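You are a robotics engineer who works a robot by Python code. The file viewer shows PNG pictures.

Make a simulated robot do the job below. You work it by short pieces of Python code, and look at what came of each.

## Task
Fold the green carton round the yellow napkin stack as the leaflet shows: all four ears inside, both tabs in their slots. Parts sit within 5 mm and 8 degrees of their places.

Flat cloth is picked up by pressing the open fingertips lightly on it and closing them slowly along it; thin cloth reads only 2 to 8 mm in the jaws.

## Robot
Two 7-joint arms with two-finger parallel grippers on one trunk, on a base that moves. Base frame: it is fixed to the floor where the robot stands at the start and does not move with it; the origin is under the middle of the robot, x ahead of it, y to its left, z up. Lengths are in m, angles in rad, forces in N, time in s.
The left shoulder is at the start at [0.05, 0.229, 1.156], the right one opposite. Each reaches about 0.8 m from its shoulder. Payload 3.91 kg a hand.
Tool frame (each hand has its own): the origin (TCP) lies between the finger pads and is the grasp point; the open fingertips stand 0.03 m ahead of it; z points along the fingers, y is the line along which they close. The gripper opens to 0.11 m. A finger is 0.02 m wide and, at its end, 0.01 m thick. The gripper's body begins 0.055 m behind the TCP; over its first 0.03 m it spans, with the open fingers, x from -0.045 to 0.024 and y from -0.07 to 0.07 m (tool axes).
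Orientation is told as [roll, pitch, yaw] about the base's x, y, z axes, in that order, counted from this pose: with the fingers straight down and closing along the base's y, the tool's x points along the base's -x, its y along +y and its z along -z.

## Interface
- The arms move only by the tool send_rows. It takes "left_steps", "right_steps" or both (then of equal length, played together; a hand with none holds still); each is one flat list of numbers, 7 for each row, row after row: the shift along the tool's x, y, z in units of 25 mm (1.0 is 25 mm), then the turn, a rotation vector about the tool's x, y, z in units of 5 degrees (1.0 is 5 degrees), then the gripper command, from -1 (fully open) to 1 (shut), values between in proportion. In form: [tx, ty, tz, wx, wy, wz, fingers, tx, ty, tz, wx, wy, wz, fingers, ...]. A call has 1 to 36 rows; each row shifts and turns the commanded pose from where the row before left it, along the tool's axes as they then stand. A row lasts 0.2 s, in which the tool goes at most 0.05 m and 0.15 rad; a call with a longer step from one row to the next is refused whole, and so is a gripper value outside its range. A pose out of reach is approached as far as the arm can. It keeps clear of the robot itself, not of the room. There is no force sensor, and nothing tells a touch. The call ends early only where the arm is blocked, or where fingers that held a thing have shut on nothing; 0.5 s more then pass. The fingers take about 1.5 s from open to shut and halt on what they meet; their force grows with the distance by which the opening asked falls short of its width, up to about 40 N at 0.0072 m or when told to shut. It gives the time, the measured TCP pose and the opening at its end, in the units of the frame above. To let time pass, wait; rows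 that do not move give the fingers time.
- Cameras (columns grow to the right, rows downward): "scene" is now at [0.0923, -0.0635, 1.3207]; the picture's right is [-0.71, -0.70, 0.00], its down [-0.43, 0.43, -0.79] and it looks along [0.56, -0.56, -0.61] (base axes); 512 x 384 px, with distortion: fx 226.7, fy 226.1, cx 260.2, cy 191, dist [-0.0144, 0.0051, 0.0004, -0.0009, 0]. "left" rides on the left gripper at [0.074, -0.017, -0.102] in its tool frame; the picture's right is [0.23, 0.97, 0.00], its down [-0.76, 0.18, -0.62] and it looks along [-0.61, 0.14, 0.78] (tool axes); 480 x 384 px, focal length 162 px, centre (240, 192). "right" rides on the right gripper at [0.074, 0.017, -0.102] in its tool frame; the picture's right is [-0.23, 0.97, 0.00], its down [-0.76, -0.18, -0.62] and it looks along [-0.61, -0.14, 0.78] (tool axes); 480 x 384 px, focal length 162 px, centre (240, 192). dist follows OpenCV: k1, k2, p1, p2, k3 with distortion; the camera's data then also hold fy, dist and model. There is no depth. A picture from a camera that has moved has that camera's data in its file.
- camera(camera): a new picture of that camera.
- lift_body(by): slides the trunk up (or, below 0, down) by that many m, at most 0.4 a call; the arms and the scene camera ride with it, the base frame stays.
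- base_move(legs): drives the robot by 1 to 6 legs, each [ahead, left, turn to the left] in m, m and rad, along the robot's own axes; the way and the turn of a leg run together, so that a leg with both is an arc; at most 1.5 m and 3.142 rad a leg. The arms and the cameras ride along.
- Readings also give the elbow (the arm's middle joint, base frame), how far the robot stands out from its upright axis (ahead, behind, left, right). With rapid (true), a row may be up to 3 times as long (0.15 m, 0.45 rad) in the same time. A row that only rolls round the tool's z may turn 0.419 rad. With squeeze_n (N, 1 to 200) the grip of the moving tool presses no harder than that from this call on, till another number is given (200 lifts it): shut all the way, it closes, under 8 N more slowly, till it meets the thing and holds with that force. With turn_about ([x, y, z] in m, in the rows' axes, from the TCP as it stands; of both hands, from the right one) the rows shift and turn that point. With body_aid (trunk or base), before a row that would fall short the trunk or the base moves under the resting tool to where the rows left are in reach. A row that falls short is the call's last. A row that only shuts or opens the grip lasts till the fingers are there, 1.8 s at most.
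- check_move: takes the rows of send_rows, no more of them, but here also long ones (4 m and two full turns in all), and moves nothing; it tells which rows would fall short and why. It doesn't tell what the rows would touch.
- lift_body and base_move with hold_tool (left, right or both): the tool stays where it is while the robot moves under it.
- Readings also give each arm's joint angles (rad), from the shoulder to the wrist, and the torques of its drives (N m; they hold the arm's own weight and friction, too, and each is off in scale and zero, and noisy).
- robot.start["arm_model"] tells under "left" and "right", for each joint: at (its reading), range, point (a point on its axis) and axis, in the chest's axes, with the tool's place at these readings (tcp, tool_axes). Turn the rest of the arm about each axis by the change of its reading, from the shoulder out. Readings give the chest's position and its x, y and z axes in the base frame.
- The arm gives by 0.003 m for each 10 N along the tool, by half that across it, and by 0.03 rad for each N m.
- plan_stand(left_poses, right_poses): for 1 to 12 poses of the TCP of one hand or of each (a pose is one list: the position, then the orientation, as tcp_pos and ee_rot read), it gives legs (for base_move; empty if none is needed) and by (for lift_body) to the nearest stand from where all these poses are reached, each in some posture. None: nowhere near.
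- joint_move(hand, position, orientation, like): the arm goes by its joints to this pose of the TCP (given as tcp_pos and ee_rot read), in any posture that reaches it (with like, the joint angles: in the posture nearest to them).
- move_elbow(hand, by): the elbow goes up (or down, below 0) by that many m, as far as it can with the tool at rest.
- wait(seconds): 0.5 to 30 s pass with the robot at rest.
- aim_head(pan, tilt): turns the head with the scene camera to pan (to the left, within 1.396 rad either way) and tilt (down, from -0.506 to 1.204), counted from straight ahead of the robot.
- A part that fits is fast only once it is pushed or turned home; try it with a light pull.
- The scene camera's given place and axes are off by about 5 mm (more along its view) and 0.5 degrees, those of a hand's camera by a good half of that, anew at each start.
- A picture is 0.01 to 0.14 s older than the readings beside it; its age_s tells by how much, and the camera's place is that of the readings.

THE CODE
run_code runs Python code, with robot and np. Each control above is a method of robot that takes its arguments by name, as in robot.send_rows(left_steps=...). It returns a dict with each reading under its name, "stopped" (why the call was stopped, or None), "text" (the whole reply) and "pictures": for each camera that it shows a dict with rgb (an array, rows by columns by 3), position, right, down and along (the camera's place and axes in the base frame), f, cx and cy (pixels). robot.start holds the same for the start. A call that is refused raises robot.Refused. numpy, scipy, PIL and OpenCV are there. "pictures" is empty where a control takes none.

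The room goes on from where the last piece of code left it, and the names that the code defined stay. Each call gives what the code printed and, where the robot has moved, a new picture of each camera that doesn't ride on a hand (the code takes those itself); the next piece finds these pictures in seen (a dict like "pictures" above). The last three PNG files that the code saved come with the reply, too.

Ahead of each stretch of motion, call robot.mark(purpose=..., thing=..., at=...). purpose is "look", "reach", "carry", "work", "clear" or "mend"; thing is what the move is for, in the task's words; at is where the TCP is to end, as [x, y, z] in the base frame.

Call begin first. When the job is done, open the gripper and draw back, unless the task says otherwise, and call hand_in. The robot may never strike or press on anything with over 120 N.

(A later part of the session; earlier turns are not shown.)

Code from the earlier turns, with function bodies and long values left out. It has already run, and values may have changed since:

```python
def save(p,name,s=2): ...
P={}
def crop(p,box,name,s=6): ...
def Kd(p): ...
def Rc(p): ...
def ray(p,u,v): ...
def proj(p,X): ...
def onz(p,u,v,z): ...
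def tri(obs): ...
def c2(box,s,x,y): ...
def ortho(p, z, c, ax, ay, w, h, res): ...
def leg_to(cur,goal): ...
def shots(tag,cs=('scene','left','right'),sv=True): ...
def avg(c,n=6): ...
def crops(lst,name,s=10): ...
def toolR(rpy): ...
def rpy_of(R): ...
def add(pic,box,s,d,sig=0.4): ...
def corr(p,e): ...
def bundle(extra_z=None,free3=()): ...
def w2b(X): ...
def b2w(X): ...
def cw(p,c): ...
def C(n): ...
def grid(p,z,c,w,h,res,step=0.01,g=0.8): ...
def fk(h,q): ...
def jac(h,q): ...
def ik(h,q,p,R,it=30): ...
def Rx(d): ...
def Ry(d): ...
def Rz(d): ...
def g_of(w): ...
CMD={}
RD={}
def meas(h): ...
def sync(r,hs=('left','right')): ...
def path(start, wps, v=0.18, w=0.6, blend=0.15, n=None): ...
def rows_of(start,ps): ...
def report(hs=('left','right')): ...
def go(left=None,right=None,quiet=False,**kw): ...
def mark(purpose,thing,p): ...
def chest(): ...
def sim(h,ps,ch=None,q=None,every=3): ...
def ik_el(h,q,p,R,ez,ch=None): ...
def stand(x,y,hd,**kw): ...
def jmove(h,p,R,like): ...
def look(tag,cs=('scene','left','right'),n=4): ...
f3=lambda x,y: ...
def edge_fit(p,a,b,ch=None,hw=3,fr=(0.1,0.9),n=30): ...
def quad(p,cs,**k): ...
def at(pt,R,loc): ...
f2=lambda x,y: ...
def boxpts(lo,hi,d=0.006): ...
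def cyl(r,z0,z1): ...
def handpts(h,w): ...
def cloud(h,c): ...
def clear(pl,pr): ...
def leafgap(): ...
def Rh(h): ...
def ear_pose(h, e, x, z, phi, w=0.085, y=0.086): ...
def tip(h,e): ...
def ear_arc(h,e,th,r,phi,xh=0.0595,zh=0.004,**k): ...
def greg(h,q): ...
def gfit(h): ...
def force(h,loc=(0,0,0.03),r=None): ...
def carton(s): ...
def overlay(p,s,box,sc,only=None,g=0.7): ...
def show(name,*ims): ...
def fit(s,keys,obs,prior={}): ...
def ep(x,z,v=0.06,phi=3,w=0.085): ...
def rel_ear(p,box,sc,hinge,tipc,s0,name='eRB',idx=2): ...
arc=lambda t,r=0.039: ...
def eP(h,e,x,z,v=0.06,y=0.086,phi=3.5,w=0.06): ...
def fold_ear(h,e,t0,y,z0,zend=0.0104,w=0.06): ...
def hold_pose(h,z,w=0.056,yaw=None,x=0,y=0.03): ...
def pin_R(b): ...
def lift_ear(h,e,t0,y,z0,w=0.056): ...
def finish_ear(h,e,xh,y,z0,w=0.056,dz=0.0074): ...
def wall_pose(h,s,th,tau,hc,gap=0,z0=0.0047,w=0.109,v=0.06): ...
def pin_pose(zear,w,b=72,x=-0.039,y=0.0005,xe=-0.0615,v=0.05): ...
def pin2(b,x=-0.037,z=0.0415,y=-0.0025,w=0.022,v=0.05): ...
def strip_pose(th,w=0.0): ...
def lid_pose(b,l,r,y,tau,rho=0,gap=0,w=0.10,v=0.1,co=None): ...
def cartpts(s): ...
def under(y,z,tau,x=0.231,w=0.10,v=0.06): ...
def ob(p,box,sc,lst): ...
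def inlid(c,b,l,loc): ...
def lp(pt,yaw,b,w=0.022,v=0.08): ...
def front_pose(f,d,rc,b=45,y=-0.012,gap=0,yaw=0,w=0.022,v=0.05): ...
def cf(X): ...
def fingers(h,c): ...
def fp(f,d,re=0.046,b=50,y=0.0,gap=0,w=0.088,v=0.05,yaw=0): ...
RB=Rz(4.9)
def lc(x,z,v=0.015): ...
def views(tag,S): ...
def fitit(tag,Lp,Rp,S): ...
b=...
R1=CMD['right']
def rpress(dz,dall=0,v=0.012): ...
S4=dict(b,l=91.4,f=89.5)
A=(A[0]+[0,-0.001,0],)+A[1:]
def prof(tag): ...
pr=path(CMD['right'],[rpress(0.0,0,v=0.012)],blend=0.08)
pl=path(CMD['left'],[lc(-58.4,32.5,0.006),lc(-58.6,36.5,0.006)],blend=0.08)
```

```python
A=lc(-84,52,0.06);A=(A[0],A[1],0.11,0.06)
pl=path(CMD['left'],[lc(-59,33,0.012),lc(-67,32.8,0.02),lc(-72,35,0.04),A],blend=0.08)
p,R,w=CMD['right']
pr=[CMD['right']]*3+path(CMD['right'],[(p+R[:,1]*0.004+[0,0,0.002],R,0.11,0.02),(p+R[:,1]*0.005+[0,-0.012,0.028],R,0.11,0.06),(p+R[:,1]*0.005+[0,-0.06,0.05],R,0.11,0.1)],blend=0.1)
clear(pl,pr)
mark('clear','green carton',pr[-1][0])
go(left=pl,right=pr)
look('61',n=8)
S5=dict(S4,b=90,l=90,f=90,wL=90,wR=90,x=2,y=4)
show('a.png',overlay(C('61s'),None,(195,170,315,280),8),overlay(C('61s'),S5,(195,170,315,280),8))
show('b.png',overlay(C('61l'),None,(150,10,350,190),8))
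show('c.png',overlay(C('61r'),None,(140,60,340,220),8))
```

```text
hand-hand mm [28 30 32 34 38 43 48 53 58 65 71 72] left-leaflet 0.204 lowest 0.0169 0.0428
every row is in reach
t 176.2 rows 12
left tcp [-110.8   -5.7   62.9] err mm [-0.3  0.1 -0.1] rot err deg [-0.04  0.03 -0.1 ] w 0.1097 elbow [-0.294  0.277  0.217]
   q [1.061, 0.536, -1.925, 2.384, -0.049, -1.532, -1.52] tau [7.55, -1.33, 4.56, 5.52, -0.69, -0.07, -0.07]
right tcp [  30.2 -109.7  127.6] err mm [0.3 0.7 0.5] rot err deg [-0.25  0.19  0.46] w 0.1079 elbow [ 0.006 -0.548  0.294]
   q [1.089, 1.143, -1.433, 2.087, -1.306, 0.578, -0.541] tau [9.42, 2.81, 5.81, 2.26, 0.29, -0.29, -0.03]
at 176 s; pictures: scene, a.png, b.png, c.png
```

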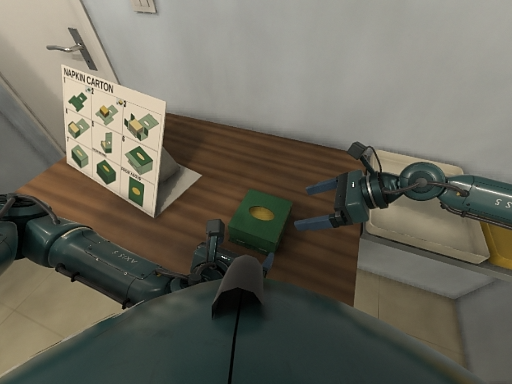

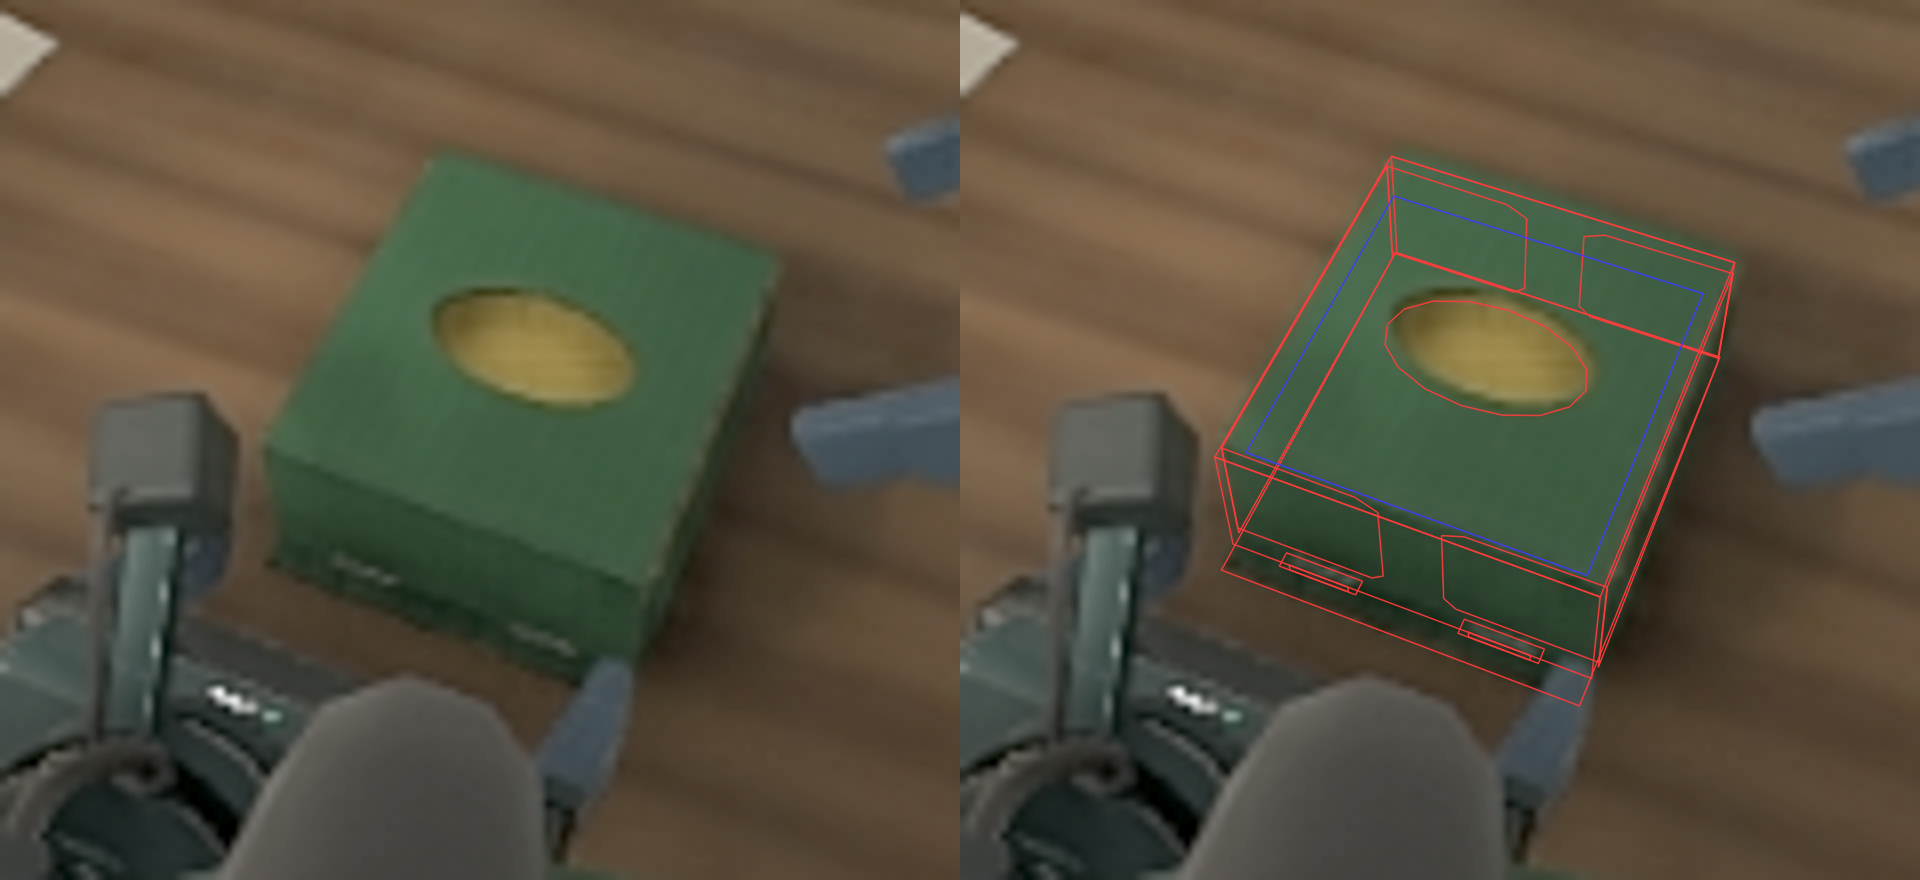

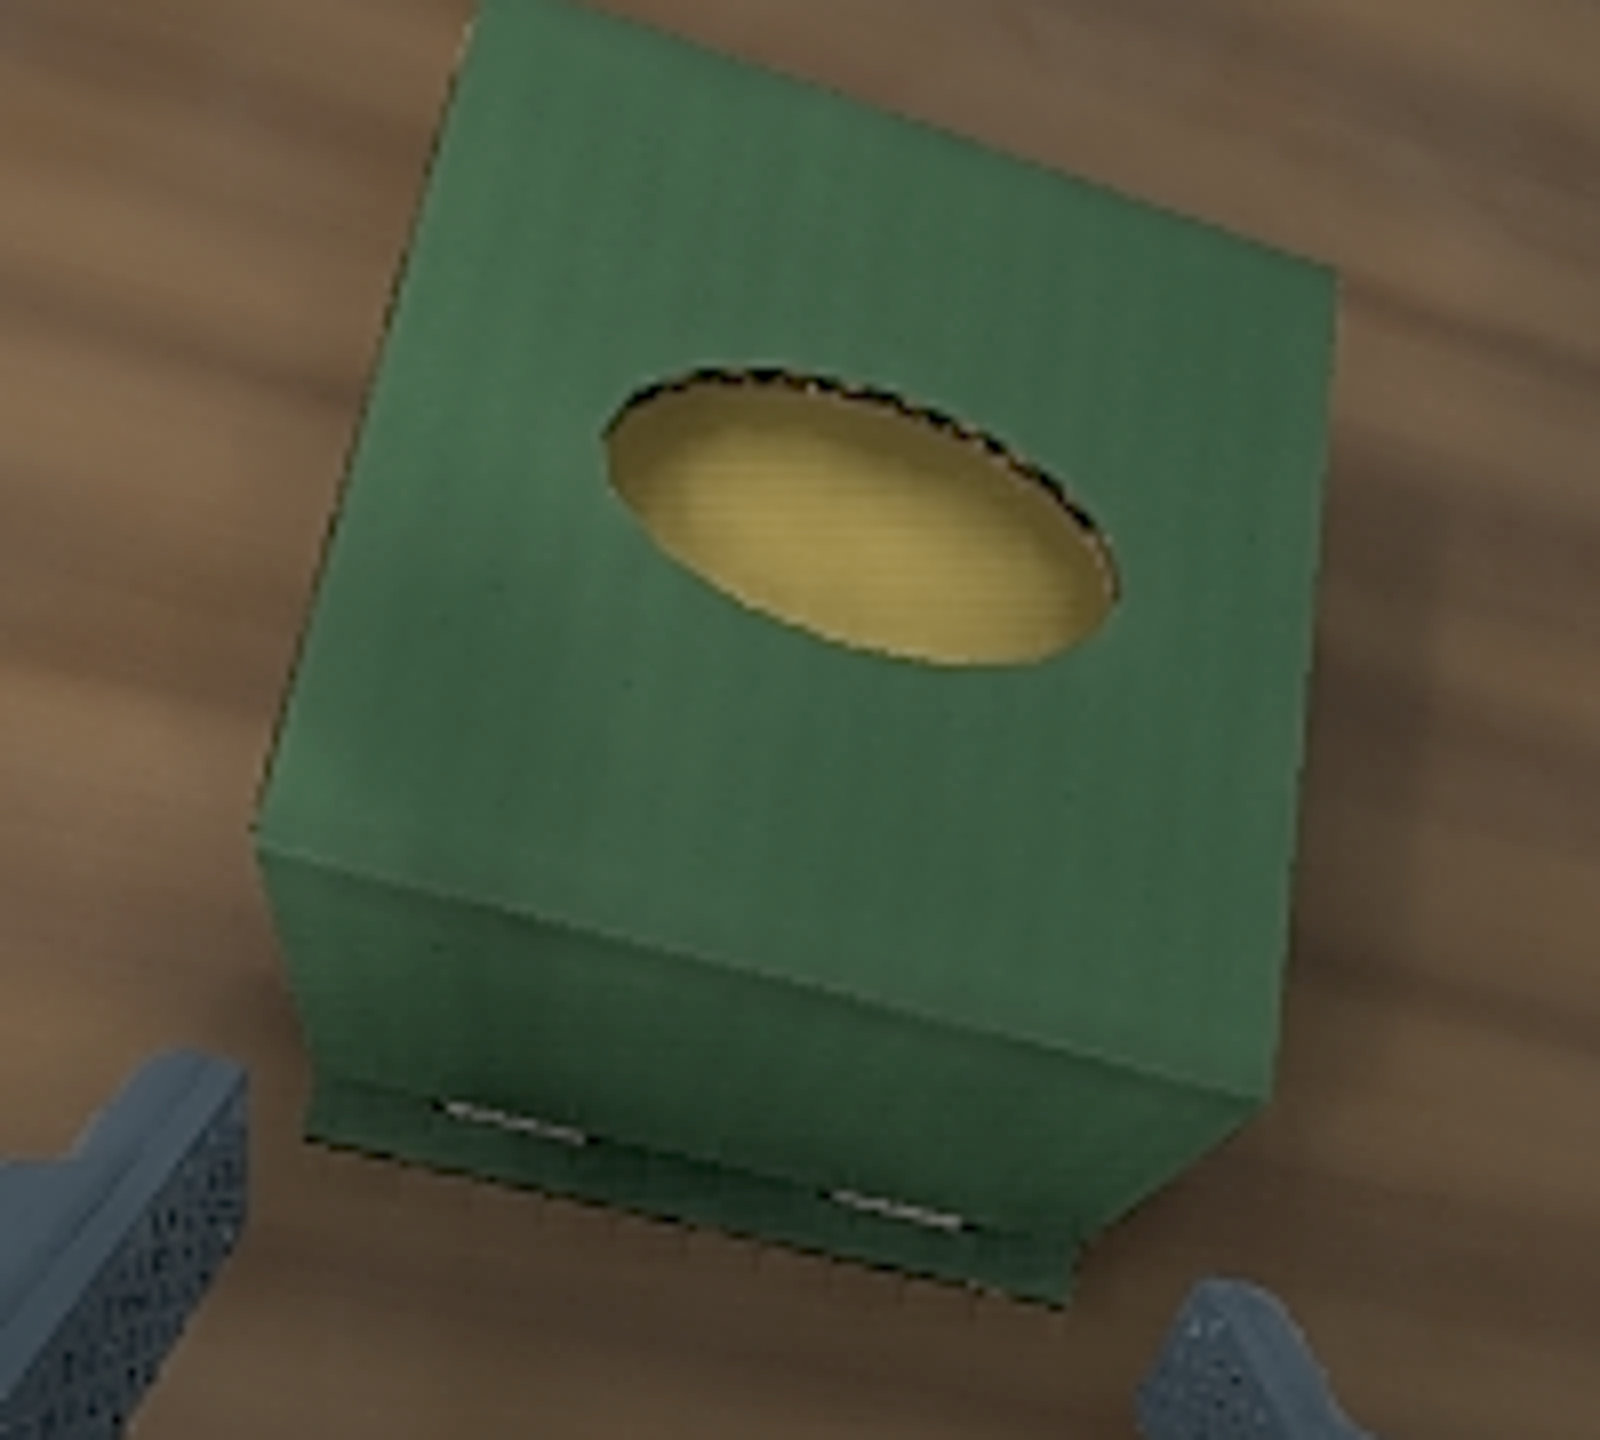

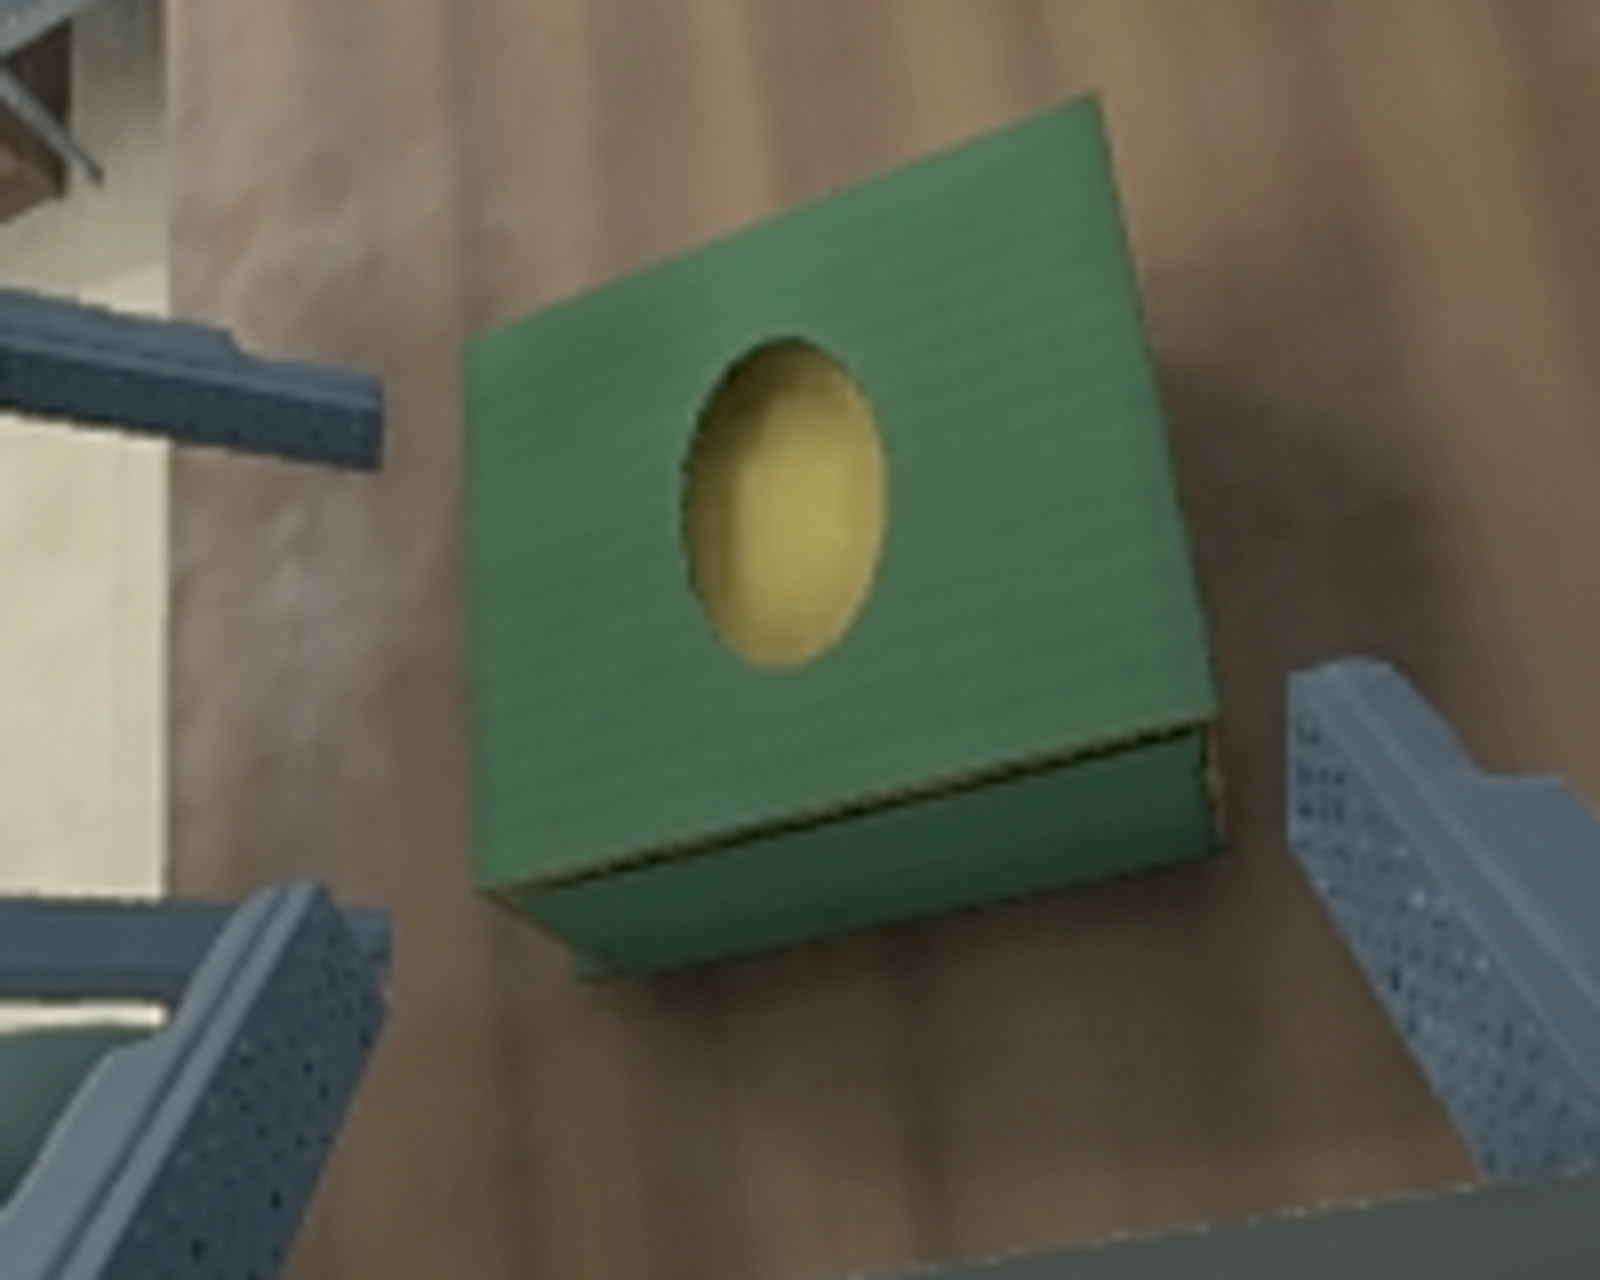

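```python
oR=ob(C('61r'),(140,60,340,220),8,[('lid',3,(1098,88)),('lid',0,(1216,712)),('lid',2,(466,338)),('lid',1,(480,890)),('wR',1,(1210,850)),('wR',2,(1199,733)),('wR',3,(524,897)),('wR',0,(634,976)),('base',0,(573,980))])
oL=ob(C('61l'),(150,10,350,190),8,[('lid',0,(1338,269)),('lid',2,(255,846)),('lid',1,(1271,1102)),('front',2,(317,1079)),('front',1,(1080,1244)),('base',3,(306,1134)),('base',0,(1068,1302)),('wL',3,(249,828))])
a=fit(S5,['x','y','z','yaw','b','l','wR'],oR)
b=fit(dict(S5,b=a['b'],l=a['l']),['x','y','z','yaw','f','wL'],oL)
c=fit(S5,['x','y','z','yaw','b','l','f','wL','wR'],oL+oR)
mark('clear','green carton',CMD['left'][0]+[0,0,0.14])
r=robot.lift_body(by=0.14);sync(r);print(r['stopped'],r['t']);report()
look('62',n=8)
show('a.png',overlay(C('62s'),None,(0,0,512,384),3))
show('b.png',overlay(C('62l'),None,(160,100,320,260),6),overlay(C('62r'),None,(160,100,320,260),6))
```

```text
{'x': 2.6, 'y': 3.9, 'z': 2.3, 'yaw': 4.4, 'b': 89.4, 'l': 90.2, 'wR': 89.0} res 1.7
{'x': 2.5, 'y': 3.5, 'z': 1.6, 'yaw': 4.8, 'f': 89.3, 'wL': 88.5} res 0.9
{'x': 2.2, 'y': 3.6, 'z': 2.3, 'yaw': 4.6, 'b': 89.1, 'l': 90.9, 'f': 89.0, 'wL': 89.1, 'wR': 89.2} res 1.7
None 178.3
left tcp [-110.9   -6.1  189.3] err mm [0. 0. 0.] rot err deg [0. 0. 0.] w 0.1097 elbow [-0.293  0.28   0.342]
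   q [1.059, 0.536, -1.925, 2.382, -0.051, -1.531, -1.522] tau [8.01, -0.45, 4.64, 5.88, -0.63, -0.17, -0.16]
right tcp [  29.8 -110.5  253.6] err mm [0. 0. 0.] rot err deg [0. 0. 0.] w 0.1079 elbow [ 0.008 -0.548  0.424]
   q [1.105, 1.143, -1.454, 2.087, -1.299, 0.569, -0.546] tau [9.61, 3.08, 5.9, 2.63, 0.25, -0.32, 0.06]
at 178 s; pictures: scene, a.png, b.png
```

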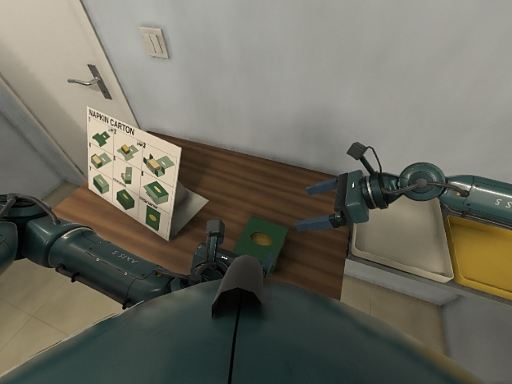

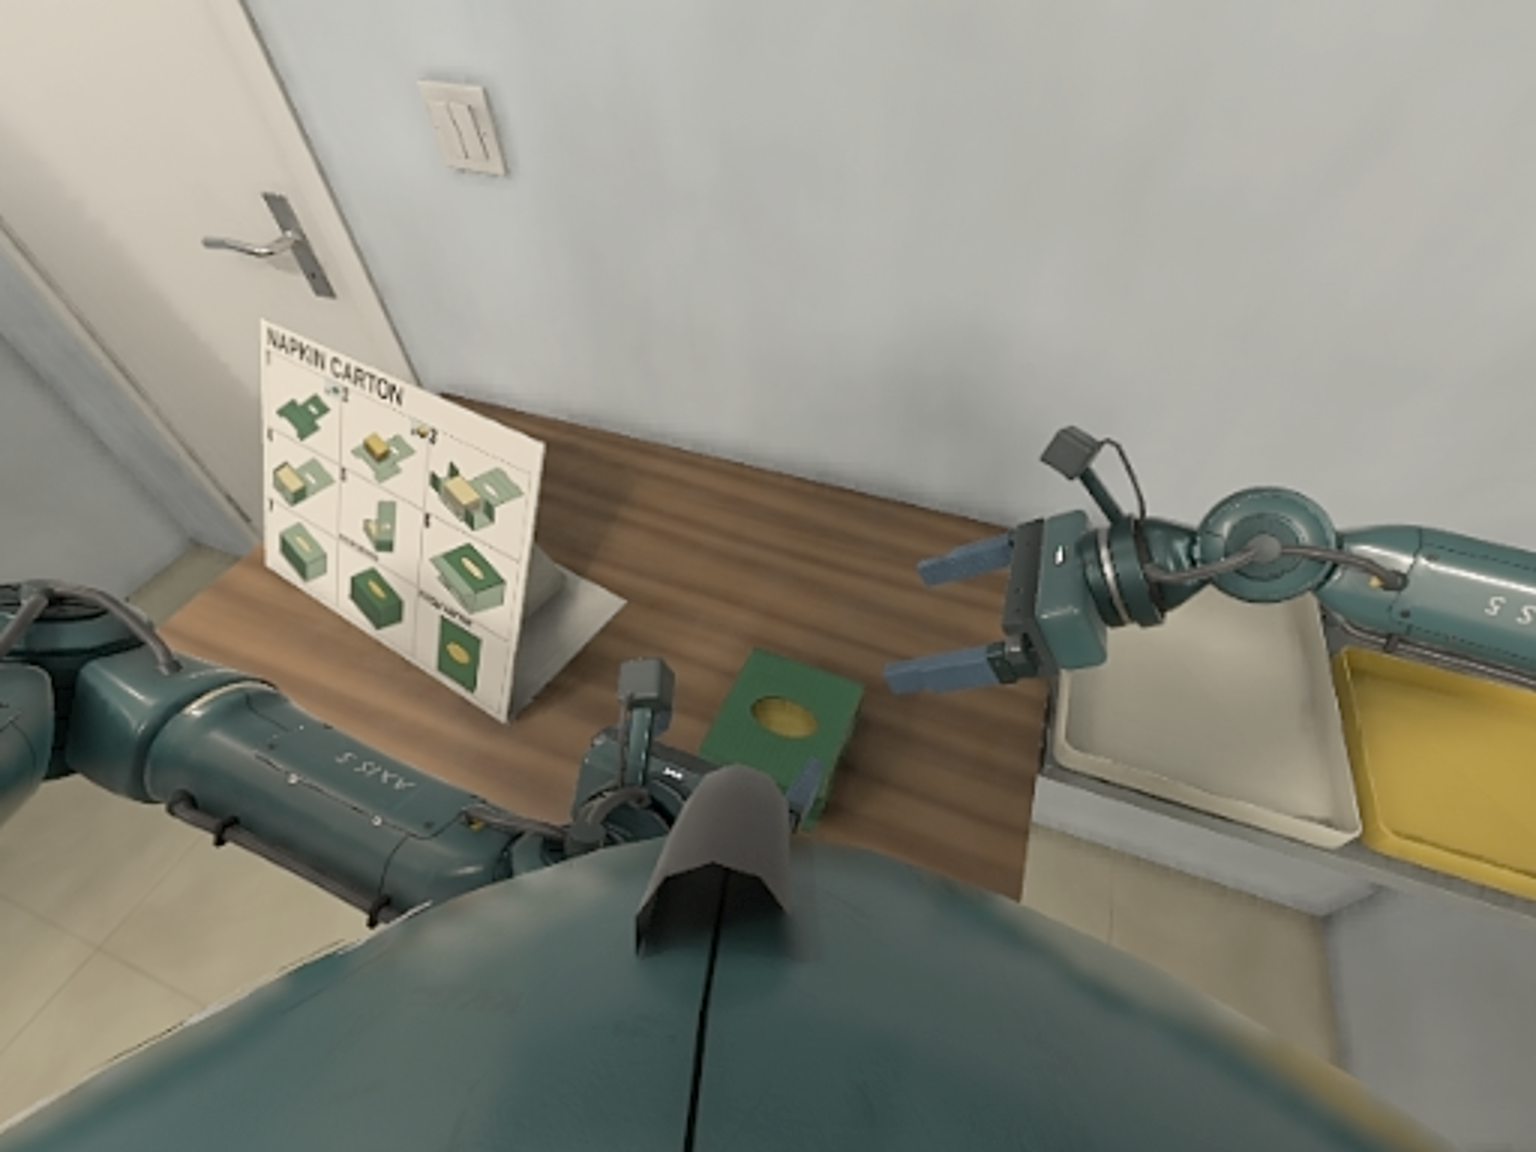

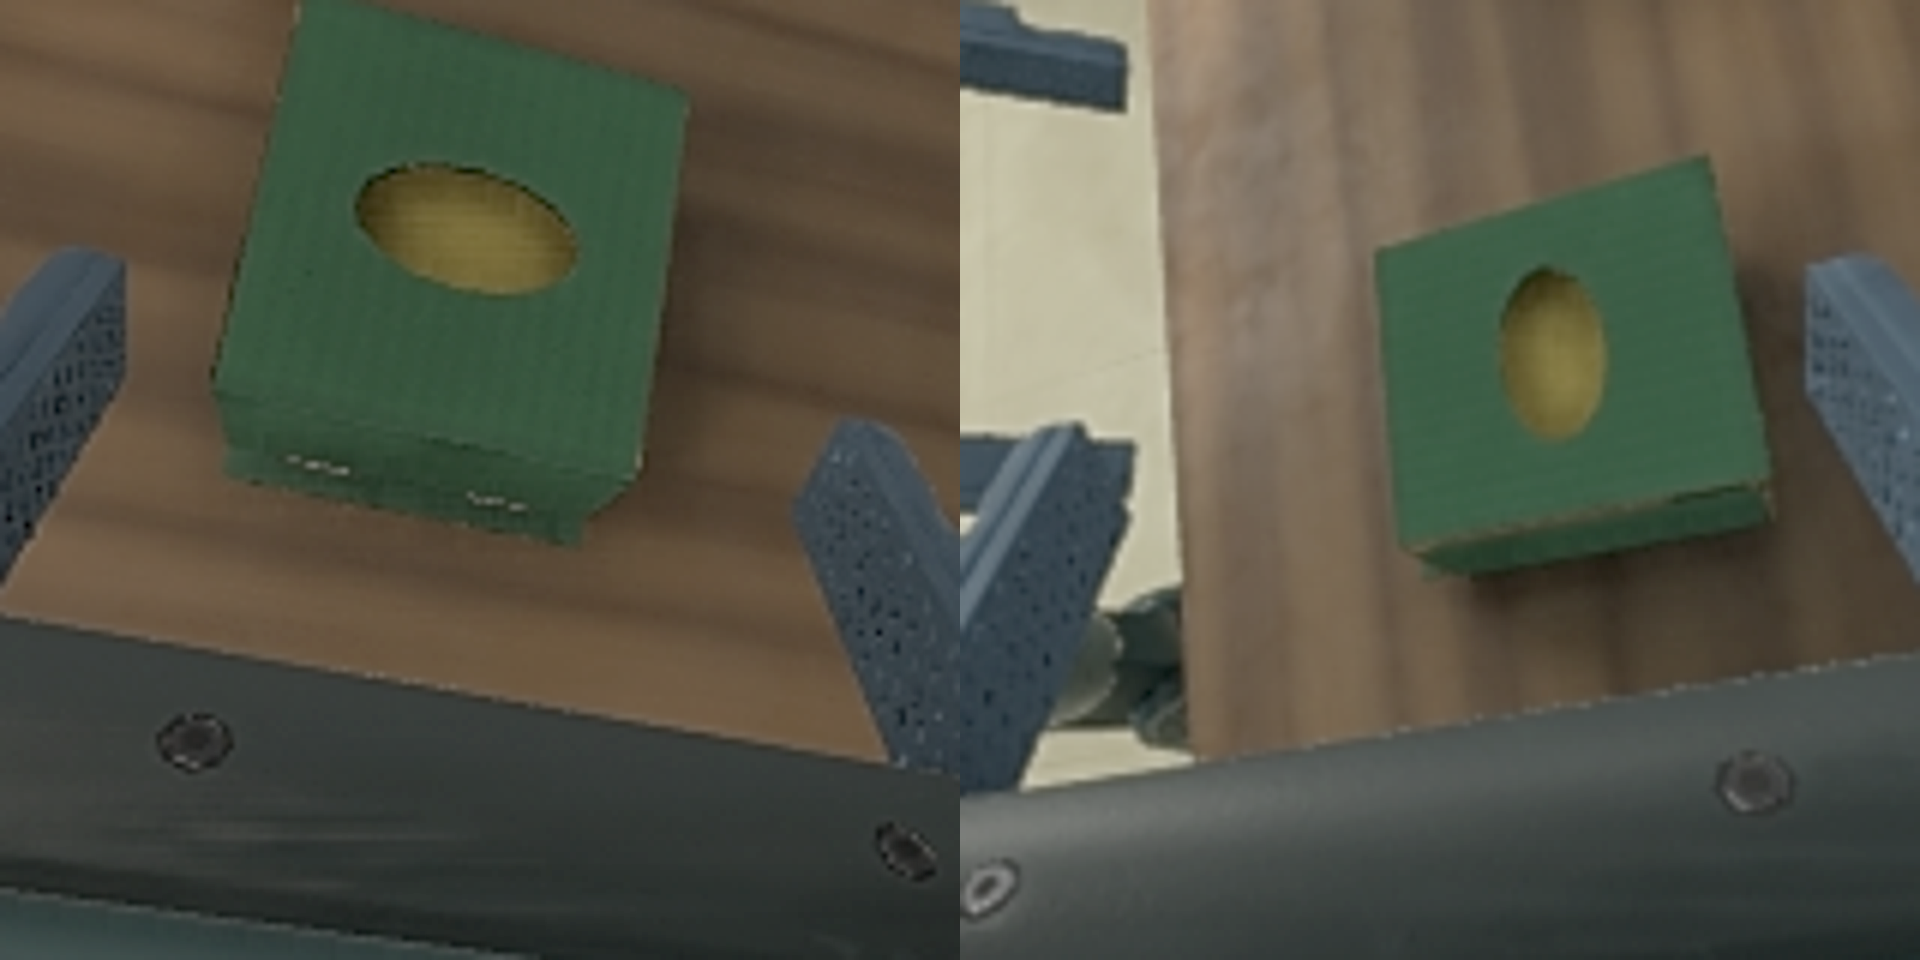

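Request:
hand_in()

```text
Handed in.
```

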